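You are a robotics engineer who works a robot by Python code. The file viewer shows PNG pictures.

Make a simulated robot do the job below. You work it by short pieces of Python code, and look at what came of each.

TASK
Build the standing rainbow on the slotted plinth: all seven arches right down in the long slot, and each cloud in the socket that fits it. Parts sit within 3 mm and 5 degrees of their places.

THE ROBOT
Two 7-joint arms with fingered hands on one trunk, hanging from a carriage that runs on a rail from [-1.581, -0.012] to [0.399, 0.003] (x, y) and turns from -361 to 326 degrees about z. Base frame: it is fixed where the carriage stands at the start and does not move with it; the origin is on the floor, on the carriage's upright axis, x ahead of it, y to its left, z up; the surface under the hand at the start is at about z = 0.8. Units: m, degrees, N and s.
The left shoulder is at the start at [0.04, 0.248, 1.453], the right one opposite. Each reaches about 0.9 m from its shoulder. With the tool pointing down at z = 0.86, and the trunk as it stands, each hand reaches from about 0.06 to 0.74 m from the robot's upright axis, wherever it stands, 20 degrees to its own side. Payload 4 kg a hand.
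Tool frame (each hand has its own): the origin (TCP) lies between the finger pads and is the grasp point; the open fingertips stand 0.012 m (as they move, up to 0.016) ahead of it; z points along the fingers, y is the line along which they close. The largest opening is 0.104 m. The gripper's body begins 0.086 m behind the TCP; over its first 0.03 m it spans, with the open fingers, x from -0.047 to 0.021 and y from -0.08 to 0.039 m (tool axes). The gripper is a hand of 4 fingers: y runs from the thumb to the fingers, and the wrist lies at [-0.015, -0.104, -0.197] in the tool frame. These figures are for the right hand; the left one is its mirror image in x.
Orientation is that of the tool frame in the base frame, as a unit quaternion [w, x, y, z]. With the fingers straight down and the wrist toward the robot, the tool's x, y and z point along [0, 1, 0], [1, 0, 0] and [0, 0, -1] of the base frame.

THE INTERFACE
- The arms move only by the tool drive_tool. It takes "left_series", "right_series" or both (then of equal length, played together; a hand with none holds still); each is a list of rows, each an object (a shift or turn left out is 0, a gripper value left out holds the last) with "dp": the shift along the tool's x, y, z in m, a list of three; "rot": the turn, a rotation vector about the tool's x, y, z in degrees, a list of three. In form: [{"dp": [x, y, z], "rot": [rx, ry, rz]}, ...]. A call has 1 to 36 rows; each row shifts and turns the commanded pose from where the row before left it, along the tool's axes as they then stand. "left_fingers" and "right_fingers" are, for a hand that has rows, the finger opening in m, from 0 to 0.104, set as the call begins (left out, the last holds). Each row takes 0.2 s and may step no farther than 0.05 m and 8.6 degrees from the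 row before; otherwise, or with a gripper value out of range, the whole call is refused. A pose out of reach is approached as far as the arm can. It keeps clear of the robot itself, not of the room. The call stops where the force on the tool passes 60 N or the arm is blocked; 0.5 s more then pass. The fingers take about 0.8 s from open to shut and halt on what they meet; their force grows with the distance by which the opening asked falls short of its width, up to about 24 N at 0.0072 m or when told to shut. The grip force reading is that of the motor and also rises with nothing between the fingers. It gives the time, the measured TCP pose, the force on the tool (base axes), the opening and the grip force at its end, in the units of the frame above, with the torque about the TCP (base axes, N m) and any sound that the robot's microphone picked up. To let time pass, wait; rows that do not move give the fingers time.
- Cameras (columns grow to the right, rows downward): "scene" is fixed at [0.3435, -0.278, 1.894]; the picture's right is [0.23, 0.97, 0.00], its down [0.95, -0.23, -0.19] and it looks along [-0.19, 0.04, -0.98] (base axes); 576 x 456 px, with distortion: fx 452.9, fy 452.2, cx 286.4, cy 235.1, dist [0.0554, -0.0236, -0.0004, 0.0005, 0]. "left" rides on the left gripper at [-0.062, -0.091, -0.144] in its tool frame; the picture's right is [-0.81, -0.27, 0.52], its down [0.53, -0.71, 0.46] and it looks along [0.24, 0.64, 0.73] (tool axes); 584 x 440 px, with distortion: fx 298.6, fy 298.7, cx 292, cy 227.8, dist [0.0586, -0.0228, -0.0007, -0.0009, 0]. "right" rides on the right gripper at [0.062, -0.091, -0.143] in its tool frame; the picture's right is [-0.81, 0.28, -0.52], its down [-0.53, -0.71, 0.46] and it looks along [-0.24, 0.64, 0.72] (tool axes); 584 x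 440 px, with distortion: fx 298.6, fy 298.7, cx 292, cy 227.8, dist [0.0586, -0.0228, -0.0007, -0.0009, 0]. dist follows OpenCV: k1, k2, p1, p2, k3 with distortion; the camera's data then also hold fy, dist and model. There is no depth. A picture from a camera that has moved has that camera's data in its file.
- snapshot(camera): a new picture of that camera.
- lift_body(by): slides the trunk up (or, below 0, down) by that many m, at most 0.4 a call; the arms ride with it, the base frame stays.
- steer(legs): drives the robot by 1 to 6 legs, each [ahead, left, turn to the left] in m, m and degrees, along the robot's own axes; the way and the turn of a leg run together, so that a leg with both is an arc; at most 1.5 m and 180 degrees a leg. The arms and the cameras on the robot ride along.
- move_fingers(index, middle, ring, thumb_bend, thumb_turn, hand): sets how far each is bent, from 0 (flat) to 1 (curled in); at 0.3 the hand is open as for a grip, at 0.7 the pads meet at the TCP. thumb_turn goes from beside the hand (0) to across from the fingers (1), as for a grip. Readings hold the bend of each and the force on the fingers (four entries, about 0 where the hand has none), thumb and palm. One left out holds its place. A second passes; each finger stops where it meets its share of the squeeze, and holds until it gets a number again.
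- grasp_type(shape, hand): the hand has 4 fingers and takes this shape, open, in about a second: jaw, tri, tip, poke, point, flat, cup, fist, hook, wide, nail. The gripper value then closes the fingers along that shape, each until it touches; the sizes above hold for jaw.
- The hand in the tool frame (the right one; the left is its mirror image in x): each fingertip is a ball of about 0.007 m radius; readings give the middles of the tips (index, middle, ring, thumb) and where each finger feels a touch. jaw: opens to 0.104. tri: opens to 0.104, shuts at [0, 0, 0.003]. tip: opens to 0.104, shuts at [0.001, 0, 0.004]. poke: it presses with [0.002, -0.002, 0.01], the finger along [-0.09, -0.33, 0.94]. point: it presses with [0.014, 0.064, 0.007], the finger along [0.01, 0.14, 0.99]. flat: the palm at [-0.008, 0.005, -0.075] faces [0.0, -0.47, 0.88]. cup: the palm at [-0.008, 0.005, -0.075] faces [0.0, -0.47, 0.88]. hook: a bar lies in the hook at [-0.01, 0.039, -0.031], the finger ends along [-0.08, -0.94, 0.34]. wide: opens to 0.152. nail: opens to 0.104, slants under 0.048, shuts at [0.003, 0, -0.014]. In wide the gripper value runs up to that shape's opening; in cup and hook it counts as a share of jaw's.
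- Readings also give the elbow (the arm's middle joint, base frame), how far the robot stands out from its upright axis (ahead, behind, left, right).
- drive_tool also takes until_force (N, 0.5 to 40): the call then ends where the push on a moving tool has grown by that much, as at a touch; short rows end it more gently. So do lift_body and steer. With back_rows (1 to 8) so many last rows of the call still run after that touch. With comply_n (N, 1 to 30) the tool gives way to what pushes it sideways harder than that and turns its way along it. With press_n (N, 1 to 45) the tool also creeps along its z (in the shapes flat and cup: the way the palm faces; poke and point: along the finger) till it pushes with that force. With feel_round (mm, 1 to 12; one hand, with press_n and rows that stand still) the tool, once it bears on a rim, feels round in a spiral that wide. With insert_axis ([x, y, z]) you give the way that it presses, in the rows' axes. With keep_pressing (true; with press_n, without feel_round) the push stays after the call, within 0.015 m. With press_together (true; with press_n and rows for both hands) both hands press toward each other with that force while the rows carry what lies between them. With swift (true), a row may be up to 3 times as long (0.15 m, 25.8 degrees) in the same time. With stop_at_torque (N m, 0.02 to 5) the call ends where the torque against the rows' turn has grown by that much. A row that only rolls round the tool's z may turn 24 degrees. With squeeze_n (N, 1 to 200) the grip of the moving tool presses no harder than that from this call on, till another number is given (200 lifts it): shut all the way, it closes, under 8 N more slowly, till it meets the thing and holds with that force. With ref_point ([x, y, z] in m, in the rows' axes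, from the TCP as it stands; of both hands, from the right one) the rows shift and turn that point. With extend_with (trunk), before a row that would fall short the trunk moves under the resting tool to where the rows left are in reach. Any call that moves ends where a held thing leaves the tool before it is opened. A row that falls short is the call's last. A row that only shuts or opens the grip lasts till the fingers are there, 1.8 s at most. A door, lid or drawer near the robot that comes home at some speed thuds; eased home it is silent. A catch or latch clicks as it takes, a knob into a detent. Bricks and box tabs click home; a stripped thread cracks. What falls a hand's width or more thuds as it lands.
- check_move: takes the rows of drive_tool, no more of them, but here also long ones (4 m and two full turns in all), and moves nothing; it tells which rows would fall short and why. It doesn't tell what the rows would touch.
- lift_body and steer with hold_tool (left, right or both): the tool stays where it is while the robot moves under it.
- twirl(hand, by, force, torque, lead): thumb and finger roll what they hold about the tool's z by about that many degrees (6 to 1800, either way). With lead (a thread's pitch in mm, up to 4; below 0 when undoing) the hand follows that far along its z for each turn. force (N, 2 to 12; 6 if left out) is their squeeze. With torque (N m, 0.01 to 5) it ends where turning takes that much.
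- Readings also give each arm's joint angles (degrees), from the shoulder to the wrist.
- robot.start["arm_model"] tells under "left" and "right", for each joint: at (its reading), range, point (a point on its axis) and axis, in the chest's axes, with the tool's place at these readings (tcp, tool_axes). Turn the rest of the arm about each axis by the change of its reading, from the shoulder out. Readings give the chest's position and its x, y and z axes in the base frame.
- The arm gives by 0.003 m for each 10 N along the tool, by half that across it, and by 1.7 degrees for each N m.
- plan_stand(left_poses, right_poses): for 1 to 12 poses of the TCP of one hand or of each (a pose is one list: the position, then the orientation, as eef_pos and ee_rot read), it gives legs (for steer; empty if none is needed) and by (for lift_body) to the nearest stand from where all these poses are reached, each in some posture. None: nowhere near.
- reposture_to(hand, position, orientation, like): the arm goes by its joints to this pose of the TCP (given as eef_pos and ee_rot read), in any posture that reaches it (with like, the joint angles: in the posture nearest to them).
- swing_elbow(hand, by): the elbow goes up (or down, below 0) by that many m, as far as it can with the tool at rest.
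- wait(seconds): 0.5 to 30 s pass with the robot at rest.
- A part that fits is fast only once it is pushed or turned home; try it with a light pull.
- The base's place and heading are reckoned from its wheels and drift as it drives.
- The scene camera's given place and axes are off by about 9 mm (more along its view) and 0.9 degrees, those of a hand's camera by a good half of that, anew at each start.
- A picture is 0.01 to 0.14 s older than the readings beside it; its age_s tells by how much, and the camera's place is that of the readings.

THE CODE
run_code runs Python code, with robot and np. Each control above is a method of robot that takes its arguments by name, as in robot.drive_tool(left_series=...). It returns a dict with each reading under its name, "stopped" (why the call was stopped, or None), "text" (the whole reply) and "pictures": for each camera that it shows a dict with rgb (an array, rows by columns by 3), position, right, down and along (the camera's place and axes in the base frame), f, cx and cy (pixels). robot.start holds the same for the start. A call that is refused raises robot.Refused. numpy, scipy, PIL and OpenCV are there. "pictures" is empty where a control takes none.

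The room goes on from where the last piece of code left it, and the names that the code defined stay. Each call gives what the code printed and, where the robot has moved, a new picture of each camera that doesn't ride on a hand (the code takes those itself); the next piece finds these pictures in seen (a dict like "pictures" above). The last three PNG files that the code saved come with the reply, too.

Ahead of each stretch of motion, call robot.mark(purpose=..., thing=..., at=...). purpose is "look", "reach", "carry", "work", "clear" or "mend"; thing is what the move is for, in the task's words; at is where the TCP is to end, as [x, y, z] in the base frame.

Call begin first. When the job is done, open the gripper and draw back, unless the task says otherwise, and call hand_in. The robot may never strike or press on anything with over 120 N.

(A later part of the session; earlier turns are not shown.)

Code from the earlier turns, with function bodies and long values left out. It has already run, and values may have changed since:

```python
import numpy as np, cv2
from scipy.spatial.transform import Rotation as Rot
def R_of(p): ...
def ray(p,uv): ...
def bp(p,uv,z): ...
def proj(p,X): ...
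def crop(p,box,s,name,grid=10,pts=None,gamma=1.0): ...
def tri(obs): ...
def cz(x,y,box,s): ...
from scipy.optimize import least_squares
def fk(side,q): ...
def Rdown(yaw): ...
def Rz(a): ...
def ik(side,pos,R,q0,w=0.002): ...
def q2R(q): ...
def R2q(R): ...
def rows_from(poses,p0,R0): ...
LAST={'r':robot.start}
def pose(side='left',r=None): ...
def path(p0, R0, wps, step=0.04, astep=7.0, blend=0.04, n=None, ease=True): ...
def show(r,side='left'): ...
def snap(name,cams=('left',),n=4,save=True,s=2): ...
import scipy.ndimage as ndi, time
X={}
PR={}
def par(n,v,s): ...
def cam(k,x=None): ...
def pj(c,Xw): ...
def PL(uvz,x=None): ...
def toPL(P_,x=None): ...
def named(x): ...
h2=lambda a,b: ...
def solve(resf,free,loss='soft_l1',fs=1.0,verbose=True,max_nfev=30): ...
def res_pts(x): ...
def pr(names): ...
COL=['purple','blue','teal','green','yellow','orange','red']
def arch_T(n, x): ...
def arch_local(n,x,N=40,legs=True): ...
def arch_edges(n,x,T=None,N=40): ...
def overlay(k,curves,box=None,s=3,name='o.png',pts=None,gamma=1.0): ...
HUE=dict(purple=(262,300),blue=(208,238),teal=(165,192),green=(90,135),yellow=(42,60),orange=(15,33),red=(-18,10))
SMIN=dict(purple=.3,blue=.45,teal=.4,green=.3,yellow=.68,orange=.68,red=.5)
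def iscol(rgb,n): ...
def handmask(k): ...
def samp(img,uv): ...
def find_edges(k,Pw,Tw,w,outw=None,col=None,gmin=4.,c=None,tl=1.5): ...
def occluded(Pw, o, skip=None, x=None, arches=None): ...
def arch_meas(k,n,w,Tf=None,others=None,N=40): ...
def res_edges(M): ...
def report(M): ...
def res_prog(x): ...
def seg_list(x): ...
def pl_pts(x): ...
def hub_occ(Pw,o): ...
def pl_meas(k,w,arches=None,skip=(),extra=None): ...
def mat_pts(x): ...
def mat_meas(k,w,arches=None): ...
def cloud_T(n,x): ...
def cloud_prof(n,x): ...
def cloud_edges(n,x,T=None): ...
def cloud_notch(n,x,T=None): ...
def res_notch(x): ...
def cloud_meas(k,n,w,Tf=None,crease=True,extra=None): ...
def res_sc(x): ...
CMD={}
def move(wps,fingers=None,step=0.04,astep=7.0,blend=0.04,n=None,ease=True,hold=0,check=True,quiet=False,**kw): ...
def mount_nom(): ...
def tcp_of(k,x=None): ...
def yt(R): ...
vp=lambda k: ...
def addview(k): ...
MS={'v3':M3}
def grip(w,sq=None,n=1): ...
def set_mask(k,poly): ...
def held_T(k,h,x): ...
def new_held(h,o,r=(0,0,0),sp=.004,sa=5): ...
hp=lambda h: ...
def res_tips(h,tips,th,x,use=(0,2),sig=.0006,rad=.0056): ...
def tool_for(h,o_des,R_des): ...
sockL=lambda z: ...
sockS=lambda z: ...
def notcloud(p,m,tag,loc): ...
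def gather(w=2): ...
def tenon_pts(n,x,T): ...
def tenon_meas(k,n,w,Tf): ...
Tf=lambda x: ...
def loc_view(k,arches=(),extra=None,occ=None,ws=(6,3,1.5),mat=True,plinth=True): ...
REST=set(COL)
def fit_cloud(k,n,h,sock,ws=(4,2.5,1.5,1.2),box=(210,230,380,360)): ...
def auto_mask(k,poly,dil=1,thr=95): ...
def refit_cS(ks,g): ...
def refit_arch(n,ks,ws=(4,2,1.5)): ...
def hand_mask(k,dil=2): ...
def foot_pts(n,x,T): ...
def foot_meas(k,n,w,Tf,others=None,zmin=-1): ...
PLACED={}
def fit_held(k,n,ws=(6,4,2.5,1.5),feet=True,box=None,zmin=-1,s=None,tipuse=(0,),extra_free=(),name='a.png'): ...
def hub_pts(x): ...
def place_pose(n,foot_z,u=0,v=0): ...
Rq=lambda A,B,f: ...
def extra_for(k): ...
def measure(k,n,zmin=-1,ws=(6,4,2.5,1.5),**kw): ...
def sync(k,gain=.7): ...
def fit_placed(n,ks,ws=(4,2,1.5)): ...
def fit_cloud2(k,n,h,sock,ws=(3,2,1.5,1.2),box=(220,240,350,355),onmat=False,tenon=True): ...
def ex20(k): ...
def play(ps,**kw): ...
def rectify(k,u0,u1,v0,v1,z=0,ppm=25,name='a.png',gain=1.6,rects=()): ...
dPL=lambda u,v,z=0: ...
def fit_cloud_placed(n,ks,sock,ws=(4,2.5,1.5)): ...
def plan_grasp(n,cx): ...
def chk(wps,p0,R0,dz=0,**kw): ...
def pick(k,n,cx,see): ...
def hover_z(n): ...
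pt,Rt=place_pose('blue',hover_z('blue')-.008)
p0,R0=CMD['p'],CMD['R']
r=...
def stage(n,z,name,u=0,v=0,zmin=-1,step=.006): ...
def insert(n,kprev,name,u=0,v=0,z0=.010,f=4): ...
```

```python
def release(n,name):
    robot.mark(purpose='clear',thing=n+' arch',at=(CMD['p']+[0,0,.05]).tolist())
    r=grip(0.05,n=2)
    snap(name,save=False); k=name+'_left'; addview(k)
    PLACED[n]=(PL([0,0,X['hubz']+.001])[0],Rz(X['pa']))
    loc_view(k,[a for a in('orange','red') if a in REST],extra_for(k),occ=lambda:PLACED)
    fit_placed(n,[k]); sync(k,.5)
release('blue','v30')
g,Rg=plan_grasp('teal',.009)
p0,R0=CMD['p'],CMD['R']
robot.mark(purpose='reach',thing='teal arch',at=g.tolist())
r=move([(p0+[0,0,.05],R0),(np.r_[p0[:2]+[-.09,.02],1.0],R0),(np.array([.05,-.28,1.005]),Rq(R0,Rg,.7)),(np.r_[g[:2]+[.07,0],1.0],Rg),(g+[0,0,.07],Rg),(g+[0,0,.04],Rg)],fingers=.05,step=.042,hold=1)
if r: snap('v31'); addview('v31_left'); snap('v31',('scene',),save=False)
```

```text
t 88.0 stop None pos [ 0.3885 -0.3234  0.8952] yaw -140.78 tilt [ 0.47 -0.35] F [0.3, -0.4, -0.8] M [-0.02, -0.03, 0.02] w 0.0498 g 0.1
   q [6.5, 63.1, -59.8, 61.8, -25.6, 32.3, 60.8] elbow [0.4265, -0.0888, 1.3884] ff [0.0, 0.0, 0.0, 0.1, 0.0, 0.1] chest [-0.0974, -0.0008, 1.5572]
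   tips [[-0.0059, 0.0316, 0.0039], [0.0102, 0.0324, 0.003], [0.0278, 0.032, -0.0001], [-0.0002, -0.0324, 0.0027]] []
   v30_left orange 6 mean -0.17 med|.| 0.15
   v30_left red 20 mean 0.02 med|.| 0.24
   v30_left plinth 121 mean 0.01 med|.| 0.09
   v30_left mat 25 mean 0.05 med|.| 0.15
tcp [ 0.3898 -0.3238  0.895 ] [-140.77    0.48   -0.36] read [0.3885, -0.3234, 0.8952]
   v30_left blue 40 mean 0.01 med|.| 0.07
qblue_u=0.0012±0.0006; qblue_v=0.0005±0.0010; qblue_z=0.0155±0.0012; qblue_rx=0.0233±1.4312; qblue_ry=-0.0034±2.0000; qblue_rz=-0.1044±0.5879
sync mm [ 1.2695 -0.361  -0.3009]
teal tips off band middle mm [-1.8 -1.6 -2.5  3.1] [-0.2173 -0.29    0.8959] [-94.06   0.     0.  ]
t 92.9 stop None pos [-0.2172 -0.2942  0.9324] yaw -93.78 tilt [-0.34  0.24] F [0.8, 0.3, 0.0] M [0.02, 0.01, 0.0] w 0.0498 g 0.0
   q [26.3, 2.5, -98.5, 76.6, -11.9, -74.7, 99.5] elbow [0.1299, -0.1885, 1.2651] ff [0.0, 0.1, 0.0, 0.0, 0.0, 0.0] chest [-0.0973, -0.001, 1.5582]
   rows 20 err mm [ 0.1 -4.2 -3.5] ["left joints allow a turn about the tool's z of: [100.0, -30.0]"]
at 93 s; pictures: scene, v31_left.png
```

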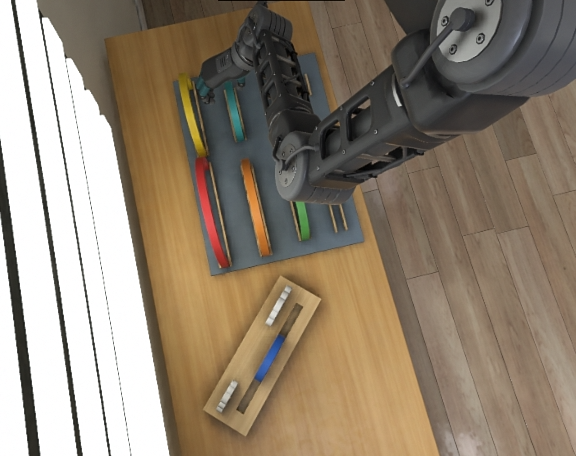

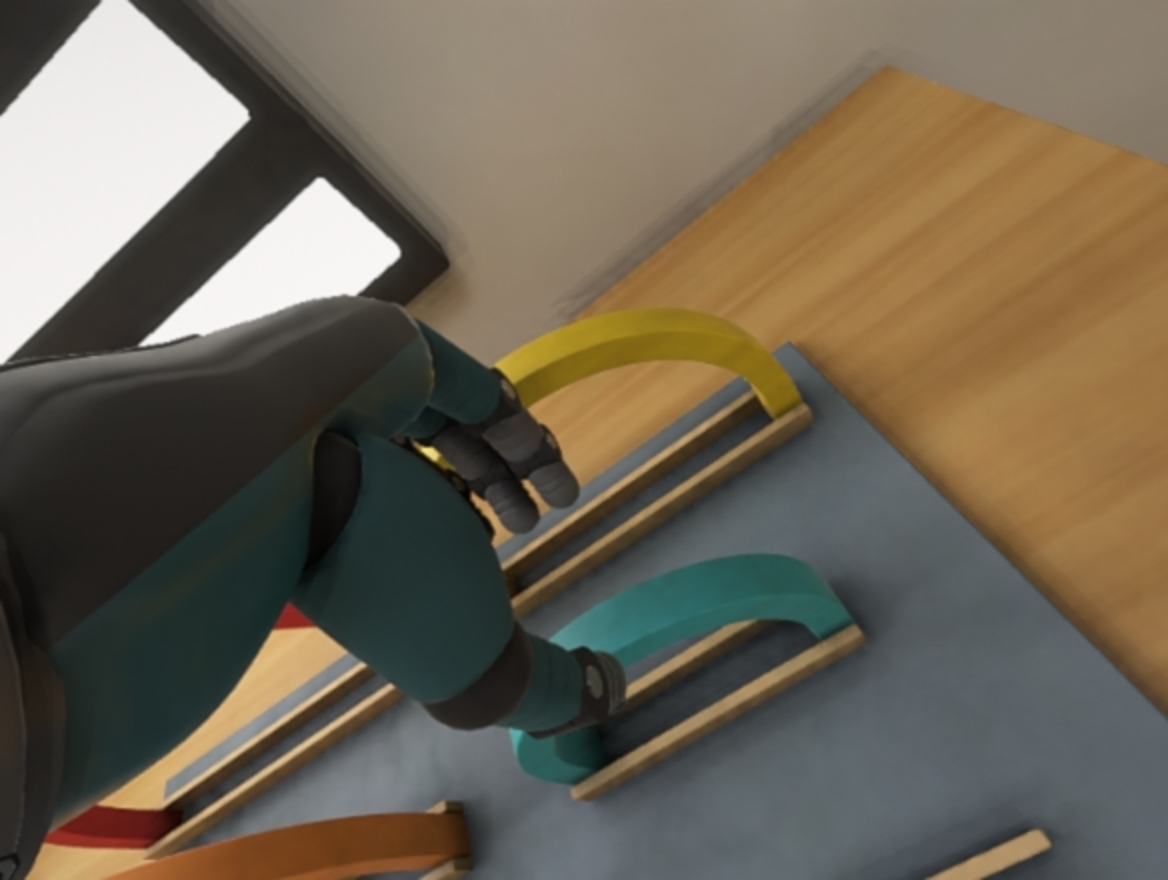

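```python
X['leg']=.0287
loc_view('v31_left',('yellow','orange','red','teal'),plinth=False)
t0=time.time()
A={'v2_left':['teal','yellow','green'],'v2_right':['teal','yellow'],'v1_left':['blue','green'],'v1_right':['orange','red'],'v3_left':['yellow','teal'],'v4_left':['yellow','teal','red'],'v6_left':['green','orange','red'],
   'v6_scene':COL[1:],'v11_left':['teal','yellow','green'],'v12_left':['teal','yellow'],'v14_left':['orange','red'],'v25_left':['blue','green','orange','red','teal','yellow'],'v26_left':['green','orange','red'],'v27_left':['orange','red'],'v31_left':['teal','yellow','orange','red']}
for it in range(2):
    oth={n:arch_T(n,X) for n in COL}; w=2
    MG=[arch_meas(k,n,w,others=oth) for k in A for n in A[k]]
    MG+=[pl_meas(k,w) for k in('v2_scene','v0_right','v1_left','v1_right')]+[pl_meas('v6_left',w,extra=notcloud)]+[e for kk in('v14_left','v27_left') for e in MS[kk] if e['tag']=='plinth']
    MG+=[mat_meas(k,w,oth) for k in A]
    for e in MG:
        if e['tag']=='mat': e['sig']=1.5
    views=sorted({e['k'] for e in MG if 'scene' not in e['k']})
    fr=[f'{c}_{a}{i}' for c in('scene','left','right') for a in'tr' for i in range(3)]+['odo_x','odo_y','odo_a','px','py','pa','pz','u0','u1','v0','v1','sl','sw','Lu0','Lu1','Lv0','Lv1','Su0','Su1','Sv0','Sv1','mx0','mx1','my0','my1','ma','mz','th','leg']+[n+s for n in COL[1:] for s in('_x','_y','_a','_tilt')]+[n+s for n in COL for s in('_Ro','_Ri')]+[p for k in views for p in vp(k)]
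    PR['blue_x']=(X['blue_x'],.02);PR['blue_y']=(X['blue_y'],.02)
    before=dict(X)
    re=res_edges(MG); solve(lambda x:np.r_[re(x),res_prog(x)*5,(x['pz']-x['mz']-.0265)/.001],fr,loss='cauchy',fs=.8,max_nfev=5)
    print(time.time()-t0)
    if time.time()-t0>70: break
pr([n for n in fr if n[0]!='v' or len(n)<3]); report([e for e in MG if e['k'] in('v25_left','v26_left','v27_left','v31_left','v4_left','v6_left')])
```

```text
   v31_left yellow 35 mean -0.07 med|.| 0.11
   v31_left orange 10 mean 0.55 med|.| 0.49
   v31_left red 6 mean 0.31 med|.| 0.36
   v31_left teal 45 mean -0.04 med|.| 0.15
   v31_left mat 26 mean 0.20 med|.| 0.25
tcp [-0.2179 -0.2954  0.9321] [-93.83  -0.28   0.22] read [-0.2172, -0.2942, 0.9324]
74.48095989227295
scene_t0=0.0021±0.0029; scene_t1=-0.0031±0.0031; scene_t2=0.0071±0.0031; scene_r0=0.2234±0.1436; scene_r1=-0.2706±0.1429; scene_r2=0.0006±0.1134; left_t0=0.0073±0.0018; left_t1=0.0003±0.0018; left_t2=-0.0006±0.0021; left_r0=0.3112±0.0774; left_r1=-0.2217±0.0765; left_r2=-0.3427±0.0899; right_t0=-0.0036±0.0020; right_t1=-0.0026±0.0019; right_t2=-0.0067±0.0022; right_r0=0.4412±0.1161; right_r1=-0.1400±0.1078; right_r2=-0.1170±0.1293; odo_x=-0.0005±0.0024; odo_y=-0.0015±0.0021; odo_a=-0.0236±0.0960; px=0.3946±0.0016; py=-0.3306±0.0014; pa=-43.0629±0.1148; pz=0.8314±0.0026; u0=-0.1698±0.0004; u1=0.1698±0.0004; v0=-0.0369±0.0001; v1=0.0730±0.0002; sl=0.1337±0.0003; sw=0.0095±0.0000; Lu0=-0.1303±0.0004; Lu1=-0.0854±0.0003; Lv0=0.0326±0.0001; Lv1=0.0473±0.0001; Su0=0.1035±0.0004; Su1=0.1324±0.0004; Sv0=0.0326±0.0001; Sv1=0.0474±0.0002; mx0=-0.3343±0.0016; mx1=0.1845±0.0017; my0=-0.4281±0.0012; my1=-0.0485±0.0015; ma=-0.4671±0.1159; mz=0.8050±0.0027; th=0.0174±0.0001; leg=0.0286±0.0004; blue_x=0.0942±0.0015; blue_y=-0.0988±0.0015; blue_a=-0.3067±0.1684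; blue_tilt=0.0599±0.2602; teal_x=-0.2074±0.0012; teal_y=-0.2869±0.0013; teal_a=-0.6294±0.1708; teal_tilt=-0.0045±0.2503; green_x=0.0632±0.0014; green_y=-0.1887±0.0013; green_a=-0.3682±0.1464; green_tilt=-0.0862±0.1654; yellow_x=-0.2183±0.0011; yellow_y=-0.3871±0.0012; yellow_a=-0.5868±0.1666; yellow_tilt=-0.1377±0.2305; orange_x=0.0474±0.0013; orange_y=-0.2885±0.0012; orange_a=-0.4701±0.1340; orange_tilt=0.1072±0.1706; red_x=0.0366±0.0012; red_y=-0.3881±0.0012; red_a=-0.4855±0.1454; red_tilt=0.3150±0.1786; purple_Ro=0.0384±0.0002; purple_Ri=0.0243±0.0002; blue_Ro=0.0541±0.0002; blue_Ri=0.0400±0.0002; teal_Ro=0.0698±0.0002; teal_Ri=0.0557±0.0002; green_Ro=0.0855±0.0002; green_Ri=0.0714±0.0002; yellow_Ro=0.1012±0.0002; yellow_Ri=0.0870±0.0002; orange_Ro=0.1168±0.0002; orange_Ri=0.1027±0.0002; red_Ro=0.1325±0.0003; red_Ri=0.1183±0.0003
   v4_left yellow 50 mean 0.32 med|.| 0.24
   v4_left teal 31 mean 0.10 med|.| 0.09
   v4_left red 18 mean -0.05 med|.| 0.19
   v6_left green 21 mean -0.59 med|.| 0.50
   v6_left orange 18 mean -0.16 med|.| 0.12
   v6_left red 24 mean 0.10 med|.| 0.17
   v25_left blue 39 mean 0.04 med|.| 0.15
   v25_left green 37 mean -0.04 med|.| 0.20
   v25_left orange 34 mean -0.16 med|.| 0.11
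   v25_left red 49 mean 0.10 med|.| 0.18
   v25_left teal 18 mean -0.01 med|.| 0.06
   v25_left yellow 10 mean 0.01 med|.| 0.11
   v26_left green 39 mean -0.13 med|.| 0.18
   v26_left orange 38 mean -0.01 med|.| 0.16
   v26_left red 27 mean 0.23 med|.| 0.21
   v27_left orange 9 mean -0.19 med|.| 0.19
   v27_left red 32 mean 0.09 med|.| 0.16
   v31_left teal 45 mean 0.05 med|.| 0.09
   v31_left yellow 35 mean 0.02 med|.| 0.11
   v31_left orange 9 mean 0.17 med|.| 0.08
   v31_left red 6 mean 0.34 med|.| 0.35
   v6_left plinth 112 mean -0.01 med|.| 0.05
   v27_left plinth 140 mean 0.01 med|.| 0.07
   v4_left mat 38 mean -0.26 med|.| 0.26
   v6_left mat 27 mean 0.10 med|.| 0.10
   v25_left mat 25 mean -0.01 med|.| 0.18
   v26_left mat 25 mean 0.34 med|.| 0.39
   v27_left mat 28 mean 0.03 med|.| 0.15
   v31_left mat 26 mean 0.12 med|.| 0.18
at 93 s; pictures: none, as the robot has not moved
```

```python
def refresh_placed():
    for n in PLACED:
        q='q'+n; PLACED[n]=(PL([X[q+'_u'],X[q+'_v'],X[q+'_z']])[0],Rz(X['pa'])@Rot.from_euler('xyz',[X[q+'_rx'],X[q+'_ry'],X[q+'_rz']],degrees=True).as_matrix())
refresh_placed()
def plan_grasp(n,cx):
    Rc=(X[n+'_Ro']+X[n+'_Ri'])/2
    tips=np.array([[-.0063,.0047],[-.0003,.0033],[.0111,.0035],[.0275,.0005]])
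    zs=np.linspace(Rc-.01,Rc+.01,201); rad=lambda z:np.hypot(tips[:,0]-cx,tips[:,1]-z)-Rc
    cz_=zs[np.argmin([np.abs(rad(z)).max() for z in zs])]
    h='h'+n; new_held(h,(cx,-.0012-cx*.1,cz_),(0,0,-6),sp=.003,sa=3)
    o,R=arch_T(n,X); g,Rg=tool_for(h,o,Rz(X[n+'_a'])); print(n,'tips off band middle mm',(rad(cz_)*1e3).round(1),g,yt(Rg)); return g,Rg
def after_grip(name,n,see):
    snap(name,save=False); k=name+'_left'; addview(k); hand_mask(k); loc_view(k,see,plinth=False)
    T=fit_held(k,n,feet=False); print(T[0],Rot.from_matrix(T[1]).as_euler('xyz',degrees=True))
r=pick('v31_left','teal',.009,('yellow','orange','red'))
if r: after_grip('v32','teal',('yellow','orange','red'))
```

```text
v31_left yellow 35 mean 0.02 med|.| 0.11
   v31_left orange 10 mean 0.14 med|.| 0.06
   v31_left red 6 mean 0.33 med|.| 0.35
   v31_left mat 26 mean 0.11 med|.| 0.13
tcp [-0.2175 -0.2946  0.9326] [-93.79  -0.24   0.23] read [-0.2172, -0.2942, 0.9324]
   v31_left teal 46 mean 0.06 med|.| 0.10
   v2_left teal 64 mean -0.04 med|.| 0.11
   v2_right teal 27 mean -0.00 med|.| 0.08
   v6_scene teal 74 mean 0.18 med|.| 0.25
teal shift [ 0.     -0.0001  0.0092 -0.0839]
fit in this view 45 0.09262516349426374
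sync mm [-0.3099 -0.3533  0.2347]
teal tips off band middle mm [-2.  -1.9 -2.8  2.9] [-0.2166 -0.288   0.897 ] [-96.62   0.     0.  ]
t 94.2 stop None pos [-0.2191 -0.2861  0.8972] yaw -96.65 tilt [ 0.11 -0.12] F [-0.8, -1.0, 0.1] M [0.01, -0.01, 0.03] w 0.0498 g 0.0
   q [24.5, 0.6, -99.7, 69.3, -13.7, -68.0, 100.3] elbow [0.1214, -0.1766, 1.2598] ff [0.1, 0.1, 0.1, 0.1, 0.0, 0.0] chest [-0.0973, -0.001, 1.5582]
   rows 5 err mm [-2.5  1.9  0.2] ["left joints allow a turn about the tool's z of: [150.0, -20.0]"]
t 96.6 stop None pos [-0.2195 -0.2863  0.8971] yaw -96.65 tilt [ 0.11 -0.12] F [0.0, 1.1, 0.9] M [0.01, -0.01, -0.06] w 0.0105 g 11.5
   q [24.5, 0.6, -99.7, 69.2, -13.8, -67.9, 100.3] elbow [0.1194, -0.1742, 1.2566] ff [6.6, 2.9, 2.9, 0.0, 12.2, 0.1] chest [-0.0973, -0.0011, 1.5582]
   tips [[-0.0063, 0.0124, 0.0033], [0.0113, 0.011, 0.0042], [0.0285, 0.009, -0.0003], [0.0005, -0.0164, 0.0027]] []
   v32_left yellow 35 mean 0.04 med|.| 0.10
   v32_left orange 10 mean 0.26 med|.| 0.14
   v32_left mat 23 mean 0.14 med|.| 0.32
tcp [-0.2192 -0.2862  0.8978] [-96.7    0.22  -0.16] read [-0.2195, -0.2863, 0.8971]
   v32_left teal 70 mean 0.02 med|.| 0.14
hteal_x=0.0121±0.0003; hteal_y=-0.0008±0.0004; hteal_z=0.0647±0.0004; hteal_rx=-0.8188±0.4664; hteal_ry=0.0350±2.9922; hteal_rz=-7.0427±0.2034
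tips resid mm [-2.1646 -1.7868 -1.6926]
feet in plinth frame mm [[-515.28, 422.14, -26.71], [-424.03, 335.83, -27.04]] centre u -469.66 euler [-0.5848  0.1518 43.4061]
[-0.2072 -0.2866  0.8331] [-0.5848  0.1518  0.3432]
at 97 s; pictures: scene, a.png
```

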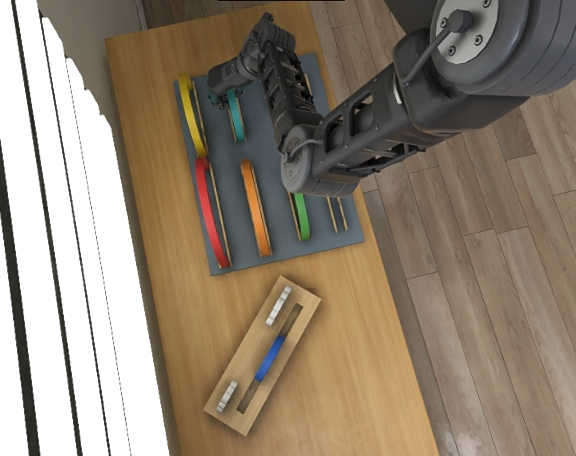

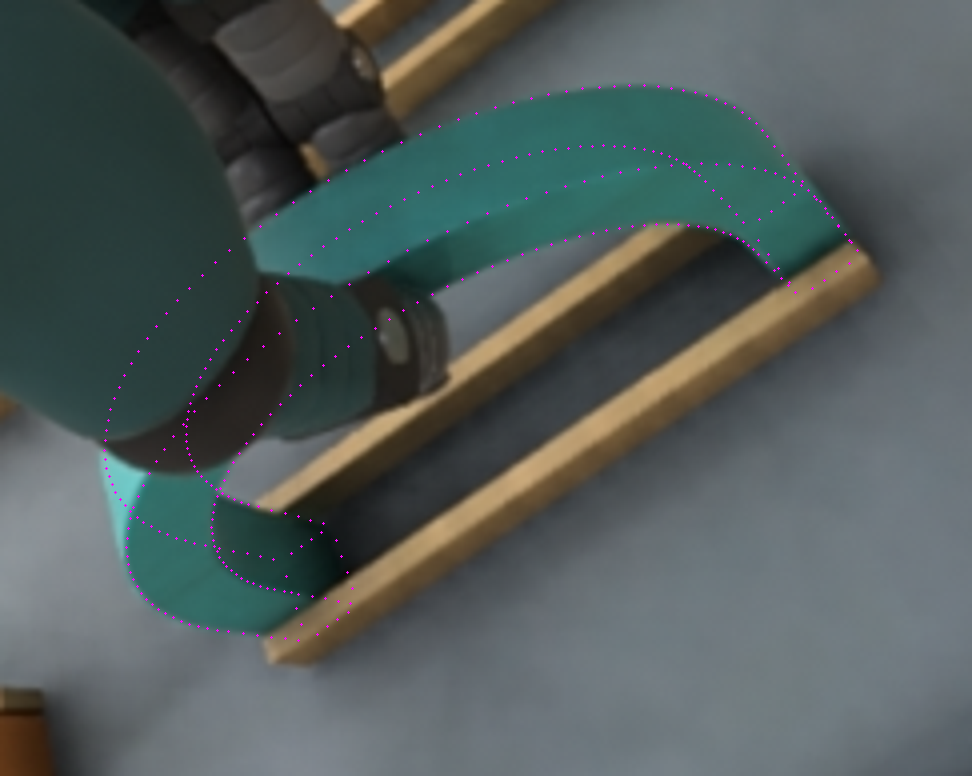

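```python
_rt=res_tips
def res_tips(h,tips,th,x,use=(0,2),sig=.0006,rad=.0056):
    return _rt(h,tips,th,x,use,sig)+.0013/sig
sync('v32_left',.5)
pt,Rt=place_pose('teal',hover_z('teal')-.012); print(pt,yt(Rt))
p0,R0=CMD['p'],CMD['R']
robot.mark(purpose='carry',thing='teal arch',at=place_pose('teal',-.013)[0].tolist())
r=move([(p0+[0,0,.11],R0),(np.r_[p0[:2]+[.08,0],1.075],R0),(np.array([.15,-.29,1.078]),Rq(R0,Rt,.4)),(np.r_[pt[:2]+[-.04,.005],1.04],Rt),(pt+[0,0,.03],Rt),(pt,Rt)],step=.042,blend=.035,hold=1)
if r:
    snap('v33'); addview('v33_left'); T=measure('v33_left','teal')
```

```text
sync mm [-1.9583  1.3143  0.7444]
[ 0.3856 -0.3225  0.9818] [-140.11    0.81   -0.09]
t 102.5 stop None pos [ 0.3578 -0.3205  1.0345] yaw -139.64 tilt [0.97 0.18] F [0.3, -0.3, -0.3] M [0.0, -0.06, -0.01] w 0.0104 g 12.1
   q [-66.7, 102.2, 0.4, 98.2, 23.6, 18.1, 35.2] elbow [0.4676, -0.1296, 1.5596] ff [7.6, 2.8, 2.3, 0.0, 12.7, 0.0] chest [-0.0974, -0.0011, 1.5587]
   rows 22 err mm [-27.8   2.   52.7] ['left hand out of reach, approached as far as the arm can: row 19 (row 19: joint 1 at its end (1 is at the shoulder); short by 0.022 m and 1.0 degrees)', "left joints allow a turn about the tool's z of: [0.0, -10.0]"]
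   v33_left orange 35 mean -0.10 med|.| 0.25
   v33_left red 77 mean 0.09 med|.| 0.13
   v33_left plinth 138 mean 0.01 med|.| 0.05
   v33_left mat 29 mean 0.12 med|.| 0.11
tcp [ 0.357  -0.32    1.0339] [-139.61    1.27    0.23] read [0.3578, -0.3205, 1.0345]
   v33_left teal 33 mean 0.15 med|.| 0.14
   v33_left teal feet 11 mean -0.22 med|.| 0.26
hteal_x=0.0120±0.0002; hteal_y=-0.0012±0.0003; hteal_z=0.0641±0.0004; hteal_rx=-1.2800±0.3839; hteal_ry=-0.2468±0.9384; hteal_rz=-6.9260±0.2464
tips resid mm [0.0943 0.4282 0.5226]
feet in plinth frame mm [[-85.04, 17.08, 109.81], [40.57, 16.26, 109.94]] centre u -22.23 euler [-0.0288 -0.0596  0.3726]
at 102 s; pictures: scene, v33_left.png, a.png
```

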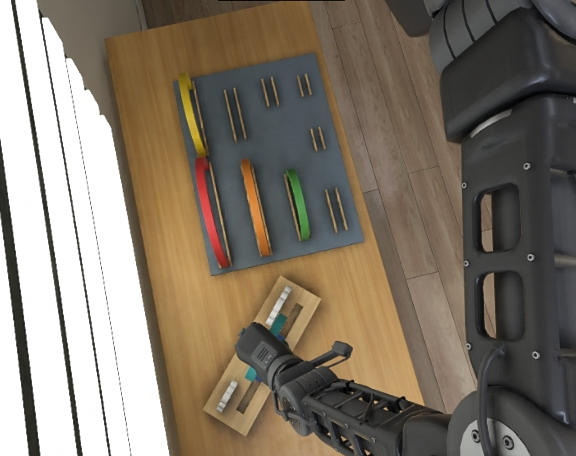

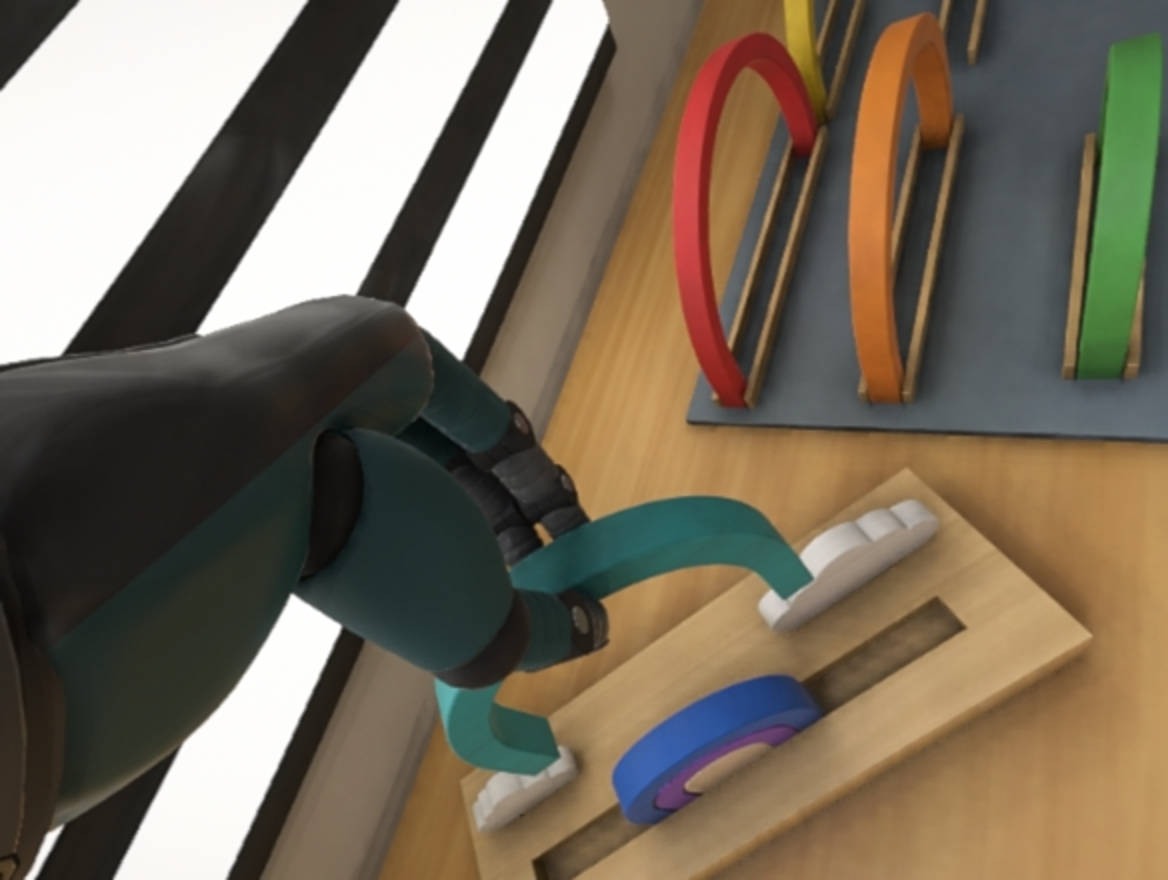

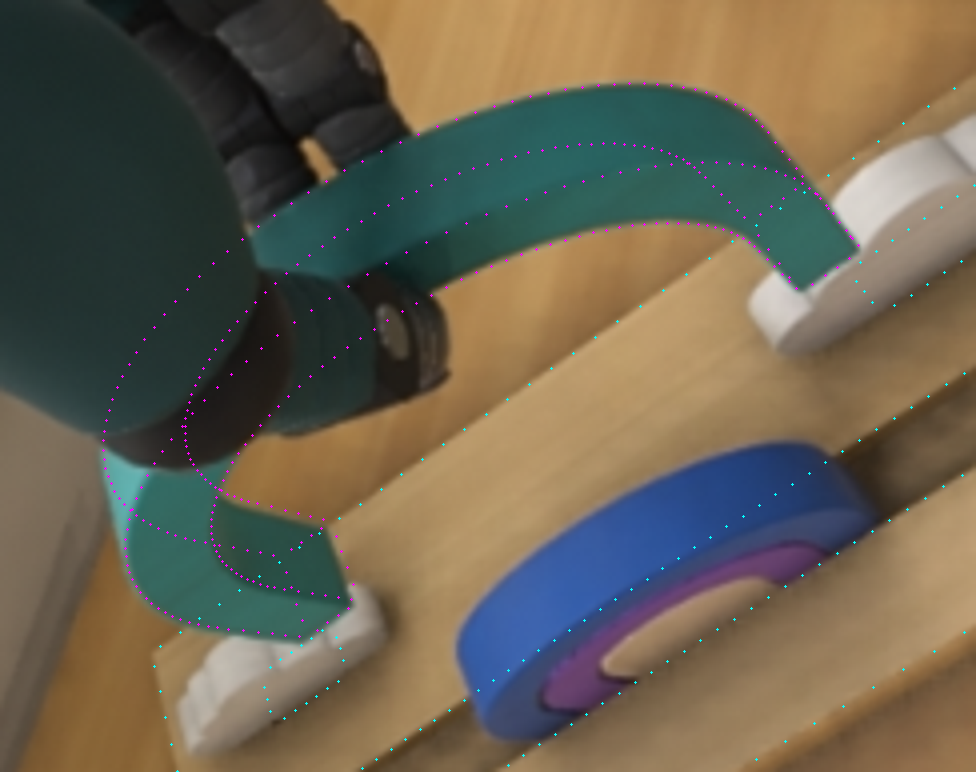

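```python
rd=LAST['r']; q=np.array(rd['left_joint angles']); Cp=np.array(rd['chest position']); Ca=np.array(rd['chest axes']).T
print(rd['text'][-900:])
p0,R0=pose()
print(chk([(pt+[0,0,.03],Rt),(pt,Rt)],p0,R0,step=.02))
print(chk([(pt+[0,0,.03],Rt),(pt-[0,0,.07],Rt)],p0,R0,step=.02))
def jac(q):
    p,R,_=fk('left',q); J=np.zeros((6,7))
    for i in range(7):
        d=q.copy(); d[i]+=.01; p1,R1,_=fk('left',d); J[:3,i]=(p1-p)/.01*10; J[3:,i]=Rot.from_matrix(R1@R.T).as_rotvec()/.01*2
    return J
pc,Rc,_=fk('left',q)
for sg in(1,-1):
    qq=q.copy(); prev=None
    for it in range(161):
        J=jac(qq); nvec=np.linalg.svd(J)[2][-1]
        if prev is None: nvec*=sg*np.sign(nvec[0])
        elif nvec@prev<0: nvec=-nvec
        prev=nvec
        if it%16==0: print(sg,qq.round(0),(Ca@fk('left',qq)[2][3]+Cp).round(3))
        qq=qq+nvec*1.5
        for _ in range(2):
            p,R,_=fk('left',qq); qq=qq+np.linalg.pinv(jac(qq))@np.r_[(pc-p)*10,Rot.from_matrix(Rc@R.T).as_rotvec()*2]
```

```text
houlder); short by 0.022 m and 1.0 degrees)
right_eef_pos: [-0.4865, -0.2027, 1.1096]
right_ee_rot: [0.0, 1.0, -0.011, 0.001]
right_force: [-0.3, -0.2, 0.0]
right_moment: [-0.02, 0.01, -0.02]
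right_gripper_width: 0.1036
right_grasp_force: 0.1
right_shape: jaw
right_bend: [0.3, 0.3, 0.3, 0.3, 0.97]
right_finger forces: [0.0, 0.0, 0.1, 0.1, 0.1, 0.0]
right_fingertips: [[0.0054, 0.0578, 0.0028], [-0.0111, 0.0587, 0.0041], [-0.0277, 0.0586, -0.0005], [-0.0003, -0.0591, 0.0021]]
right_joint angles: [-55.7, -1.2, 32.1, 138.0, -138.4, 53.1, 152.4]
right_elbow: [-0.3516, 0.2182, 1.354]
left joints allow a turn about the tool's z of: [0.0, -10.0]
trunk travel left (down, up): [-0.679, 0.084]
robot x, y, heading: [-0.0968, 0.0024, -91.2]
stands out: [0.368, 0.289, 0.633, 0.453]
chest position: [-0.0974, -0.0011, 1.5587]
chest axes: [[-0.0223, -0.9998, 0.0], [0.9998, -0.0223, 0.0], [0.0, 0.0, 1.0]]
left hand would fall short: row 1, 2, 3, 4, 5, 6 (row 1: joint 1 at its end (1 is at the shoulder); short by 0.004 m and 0.0 degrees; another posture of the arm reaches the last pose; with extend_with the robot looks for a place from which the rows are in reach)
left hand would fall short: row 1, 2, 3, 4, 5, 6, 7, 8, 9 (row 1: joint 1 at its end (1 is at the shoulder); short by 0.005 m and 0.0 degrees; another posture of the arm reaches the last pose; with extend_with the robot looks for a place from which the rows are in reach)
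1 [-67. 102.   0.  98.  24.  18.  35.] [ 0.465 -0.129  1.558]
1 [-67. 108.  -4.  98.  42.  21.  21.] [ 0.457 -0.156  1.568]
1 [-70. 116.  -8.  98.  59.  27.  10.] [ 0.44  -0.194  1.579]
1 [-73. 127. -13.  98.  76.  36.   2.] [ 0.409 -0.242  1.584]
1 [-79. 140. -20.  98.  89.  49.  -0.] [ 0.363 -0.293  1.576]
1 [-86. 153. -27.  98. 101.  62.   1.] [ 0.306 -0.333  1.552]
1 [-94. 165. -36.  98. 112.  74.   5.] [ 0.247 -0.355  1.513]
1 [-103.  175.  -45.   98.  123.   86.   11.] [ 0.193 -0.356  1.466]
1 [-113.  184.  -56.   98.  135.   95.   19.] [ 0.149 -0.339  1.415]
1 [-124.  190.  -67.   98.  147.  103.   28.] [ 0.118 -0.308  1.366]
1 [-136.  193.  -79.   98.  160.  108.   38.] [ 0.101 -0.267  1.324]
-1 [-67. 102.   0.  98.  24.  18.  35.] [ 0.465 -0.129  1.558]
-1 [-68.  97.   6.  98.   6.  17.  49.] [ 0.47  -0.107  1.547]
-1 [-76.  94.  16.  98.  -9.  17.  62.] [ 0.472 -0.089  1.537]
-1 [-91.  92.  32.  98. -16.  17.  67.] [ 0.473 -0.081  1.532]
-1 [-107.   91.   50.   98.  -19.   18.   69.] [ 0.473 -0.078  1.53 ]
-1 [-124.   91.   67.   98.  -20.   18.   71.] [ 0.473 -0.076  1.529]
-1 [-141.   91.   84.   98.  -22.   18.   72.] [ 0.473 -0.075  1.528]
-1 [-157.   91.  101.   98.  -23.   18.   73.] [ 0.473 -0.073  1.527]
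-1 [-174.   91.  118.   98.  -24.   18.   74.] [ 0.473 -0.072  1.526]
-1 [-191.   92.  135.   98.  -26.   18.   75.] [ 0.473 -0.069  1.525]
-1 [-207.   92.  152.   98.  -29.   19.   77.] [ 0.473 -0.065  1.522]
at 102 s; pictures: scene
```

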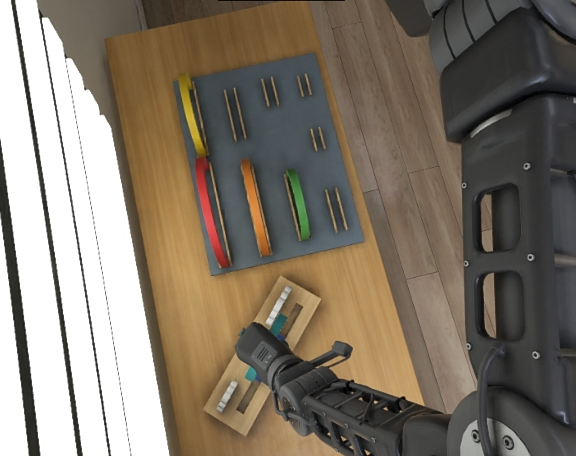

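```python
ptH,RtH=place_pose('teal',.085)
pm,Rm_,_=fk('left',q); off=p0-(Ca@pm+Cp); print('model offset',off)
def ik_fix(pos,R,q0,i,val):
    idx=[j for j in range(7) if j!=i]
    def f(z):
        qq=np.zeros(7);qq[idx]=z;qq[i]=val; p,Rq_,_=fk('left',qq); return np.r_[(p-pos)*10,Rot.from_matrix(Rq_@R.T).as_rotvec()*2]
    r=least_squares(f,np.array(q0)[idx]); qq=np.zeros(7);qq[idx]=r.x;qq[i]=val; return qq,r.cost
feet_t=np.array([[sx*.063,0,-X['leg']] for sx in(-1,1)])
Rl=Rot.from_rotvec(np.radians([X['hteal_rx'],X['hteal_ry'],X['hteal_rz']])).as_matrix()@np.diag([1,-1,-1.]); feet_t=feet_t@Rl.T+[X['hteal_x'],X['hteal_y'],X['hteal_z']]
for j1 in(-40,-25,-10,5):
    q1,c=ik_fix(Ca.T@(ptH-off-Cp),Ca.T@RtH,[j1,78,-55-j1,85,-10,25,55],0,j1)
    out=[]
    for f in np.linspace(0,1,9):
        p,R,_=fk('left',q+(q1-q)*f); P_=Ca@p+Cp+off; R_=Ca@R; ft=toPL(feet_t@R_.T+P_)*1e3; out.append(np.r_[ft.mean(0)[:2],ft[:,2].min()].round(0).tolist())
    print(j1,q1.round(1),round(c,6),out)
```

```text
model offset [0.0012 0.     0.0004]
-40 [-40.   67.7   0.   91.2 -64.2  33.5  95.1] 0.002104 [[-21.0, 17.0, 110.0], [-15.0, 21.0, 117.0], [-11.0, 23.0, 121.0], [-8.0, 22.0, 123.0], [-7.0, 19.0, 121.0], [-6.0, 14.0, 116.0], [-5.0, 9.0, 109.0], [-4.0, 3.0, 99.0], [-1.0, -2.0, 88.0]]
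-25 [-25.   79.9 -25.8  89.4 -39.   25.9  80.7] 0.0 [[-21.0, 17.0, 110.0], [-9.0, 9.0, 114.0], [0.0, 2.0, 116.0], [5.0, -4.0, 116.0], [8.0, -8.0, 113.0], [8.0, -10.0, 109.0], [6.0, -9.0, 102.0], [3.0, -6.0, 94.0], [0.0, -0.0, 85.0]]
-10 [-10.   83.1 -44.2  89.4 -28.7  23.9  73.7] 0.0 [[-21.0, 17.0, 110.0], [-5.0, 4.0, 115.0], [5.0, -7.0, 116.0], [11.0, -15.0, 116.0], [13.0, -20.0, 113.0], [12.0, -21.0, 108.0], [9.0, -18.0, 101.0], [5.0, -11.0, 93.0], [0.0, -0.0, 85.0]]
5 [  5.   84.4 -61.1  89.4 -22.6  23.1  69.3] 0.0 [[-21.0, 17.0, 110.0], [-3.0, -0.0, 115.0], [9.0, -14.0, 117.0], [15.0, -24.0, 116.0], [16.0, -29.0, 113.0], [14.0, -29.0, 107.0], [10.0, -23.0, 100.0], [5.0, -14.0, 93.0], [0.0, -0.0, 85.0]]
at 102 s; pictures: none, as the robot has not moved
```

```python
q1,c=ik_fix(Ca.T@(ptH-off-Cp),Ca.T@RtH,[-22,80,-30,89,-36,25,79],0,-22)
r=robot.reposture_to(hand='left',position=ptH.tolist(),orientation=[float(a) for a in R2q(RtH)],like=q1.tolist()); LAST['r']=r; show(r)
print([l for l in r['text'].split('\n') if not l.startswith(('left_','right_','time','trunk','robot x','stands','chest'))])
CMD['p'],CMD['R']=ptH,RtH
snap('v34'); addview('v34_left'); T=measure('v34_left','teal')
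```

```text
t 104.5 stop None pos [ 0.3851 -0.3233  1.0091] yaw -139.80 tilt [ 1.38 -0.01] F [0.2, -0.1, 0.2] M [0.0, -0.01, 0.0] w 0.0103 g 12.2
   q [-24.8, 80.7, -26.4, 89.6, -37.7, 25.7, 80.3] elbow [0.4698, -0.0533, 1.4852] ff [7.5, 2.2, 2.8, 0.0, 12.3, 0.0] chest [-0.0973, -0.001, 1.5577]
[]
   v34_left orange 23 mean -0.07 med|.| 0.23
   v34_left red 59 mean 0.12 med|.| 0.16
   v34_left plinth 139 mean 0.00 med|.| 0.06
   v34_left mat 29 mean 0.03 med|.| 0.09
tcp [ 0.385  -0.3221  1.0097] [-139.82    1.49    0.07] read [0.3851, -0.3233, 1.0091]
   v34_left teal 33 mean 0.11 med|.| 0.14
   v34_left teal feet 4 mean 0.00 med|.| 0.05
hteal_x=0.0123±0.0005; hteal_y=-0.0022±0.0007; hteal_z=0.0637±0.0005; hteal_rx=-0.4464±0.7122; hteal_ry=0.4732±1.4740; hteal_rz=-6.8780±0.3497
tips resid mm [0.2076 0.5316 0.7738]
feet in plinth frame mm [[-62.65, -2.38, 85.39], [62.95, -2.62, 86.91]] centre u 0.15 euler [ 0.9927 -0.6935  0.1102]
at 105 s; pictures: scene, v34_left.png, a.png
```

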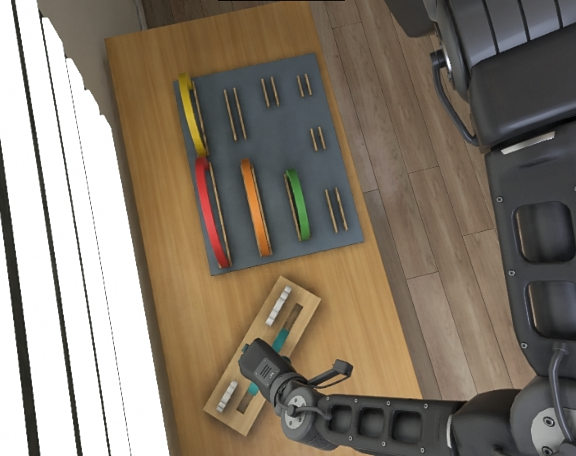

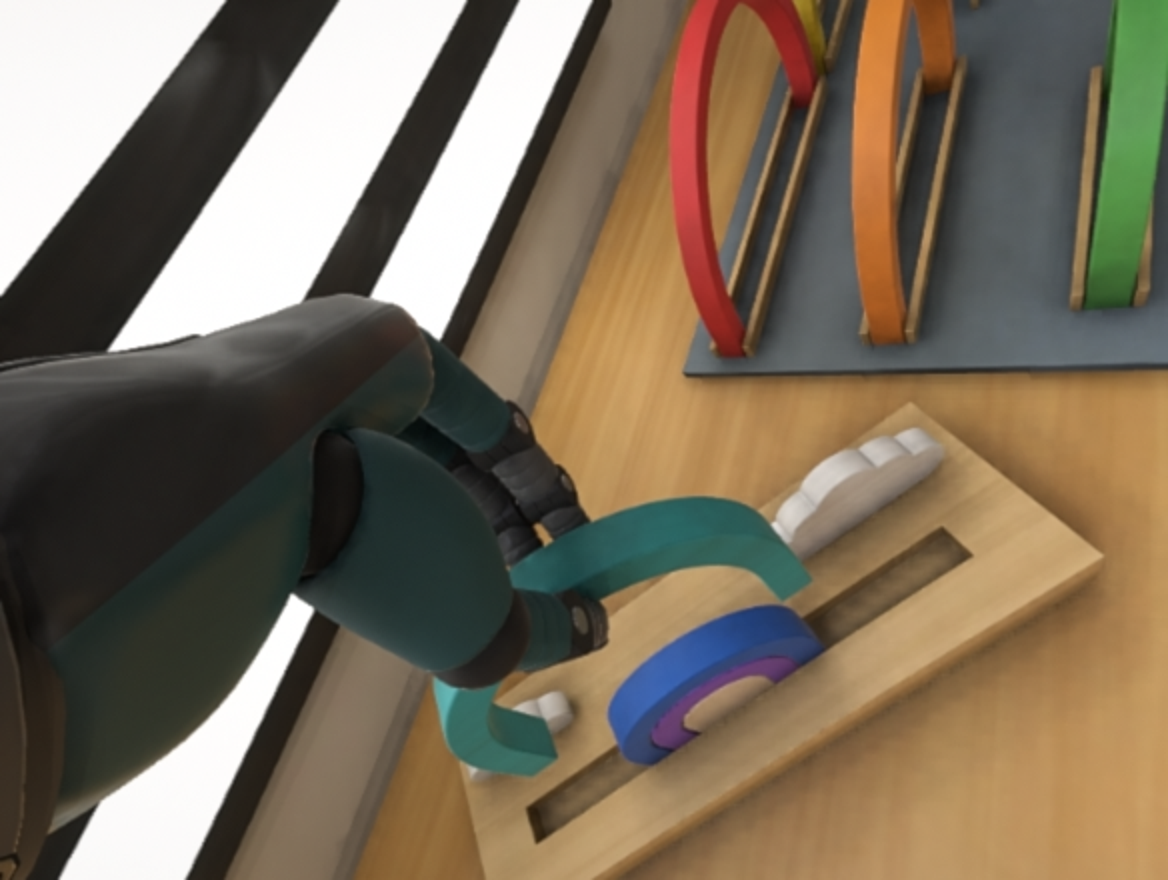

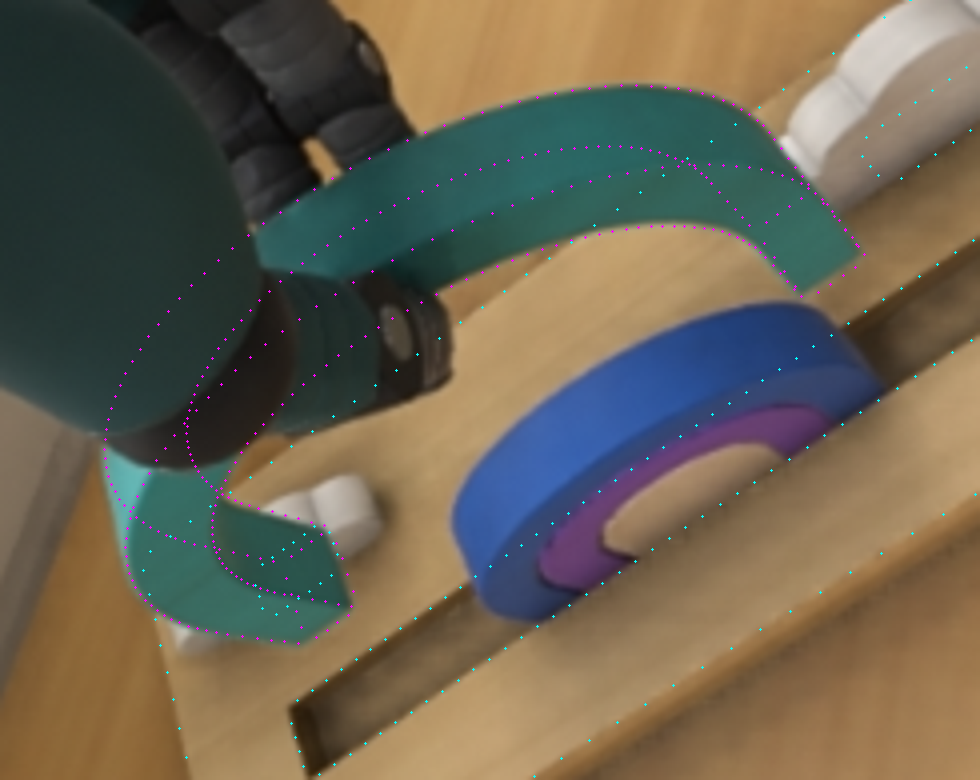

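```python
HUE['teal']=(140,195); SMIN['teal']=.3
T=fit_held('v34_left','teal',ws=(3,2,1.5))
fit_placed('blue',['v34_left','v33_left','v31_scene'])
sync('v34_left',.8)
def stage(n,z,name,u=0,v=0,zmin=-1,step=.012,zc=None):
    pt,Rt=place_pose(n,z,u,v); dz=CMD['p'][2]-pt[2]
    r=move([(pt+[0,0,.35*dz],Rt),(pt,Rt)],step=step,astep=1.5,blend=.008,until_force=4)
    snap(name,save=False); addview(name+'_left'); return measure(name+'_left',n,ws=(3,2,1.5),zmin=zmin)
T=stage('teal',.024,'v35',u=.0006)
```

```text
v34_left teal 77 mean 0.24 med|.| 0.28
   v34_left teal feet 34 mean 0.11 med|.| 0.31
hteal_x=0.0126±0.0001; hteal_y=-0.0016±0.0001; hteal_z=0.0641±0.0003; hteal_rx=-0.9192±0.1550; hteal_ry=1.5612±0.2636; hteal_rz=-7.5773±0.1093
tips resid mm [-0.068   0.3597  0.7123]
feet in plinth frame mm [[-61.79, -0.7, 83.79], [63.75, -2.44, 87.65]] centre u 0.98 euler [ 0.444  -1.7618  0.7945]
   v34_left blue 83 mean 0.07 med|.| 0.11
   v33_left blue 67 mean 0.03 med|.| 0.05
   v31_scene blue 111 mean -0.09 med|.| 0.08
qblue_u=0.0011±0.0002; qblue_v=-0.0001±0.0002; qblue_z=0.0161±0.0003; qblue_rx=0.3104±0.2766; qblue_ry=0.0019±1.9999; qblue_rz=-0.0013±0.1558
sync mm [0.2318 0.8928 0.6836]
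t 107.6 stop None pos [ 0.3872 -0.324   0.9464] yaw -140.68 tilt [ 0.75 -1.37] F [-0.2, 0.0, -0.7] M [0.03, 0.01, -0.03] w 0.0103 g 12.1
   q [-12.4, 66.9, -32.6, 74.8, -47.4, 34.0, 79.3] elbow [0.4429, -0.0477, 1.413] ff [7.4, 2.1, 2.7, 0.0, 12.4, 0.0] chest [-0.0973, -0.001, 1.5577]
   rows 8 err mm [ 0.9  0.3 -2. ] ["left joints allow a turn about the tool's z of: [240.0, -290.0]"]
   v35_left orange 10 mean -0.05 med|.| 0.25
   v35_left red 32 mean 0.08 med|.| 0.16
   v35_left plinth 123 mean 0.00 med|.| 0.06
   v35_left mat 29 mean 0.01 med|.| 0.06
tcp [ 0.3878 -0.3238  0.9478] [-140.69    0.71   -1.36] read [0.3872, -0.324, 0.9464]
   v35_left teal 78 mean 0.06 med|.| 0.20
   v35_left teal feet 29 mean -0.19 med|.| 0.30
hteal_x=0.0129±0.0001; hteal_y=-0.0017±0.0001; hteal_z=0.0640±0.0003; hteal_rx=-0.8385±0.1568; hteal_ry=1.2783±0.3804; hteal_rz=-7.4481±0.1033
tips resid mm [-0.0616  0.3471  0.6795]
feet in plinth frame mm [[-60.91, -1.39, 23.54], [64.7, -1.02, 23.46]] centre u 1.89 euler [-0.0371  0.0329 -0.1722]
at 108 s; pictures: scene, a.png
```

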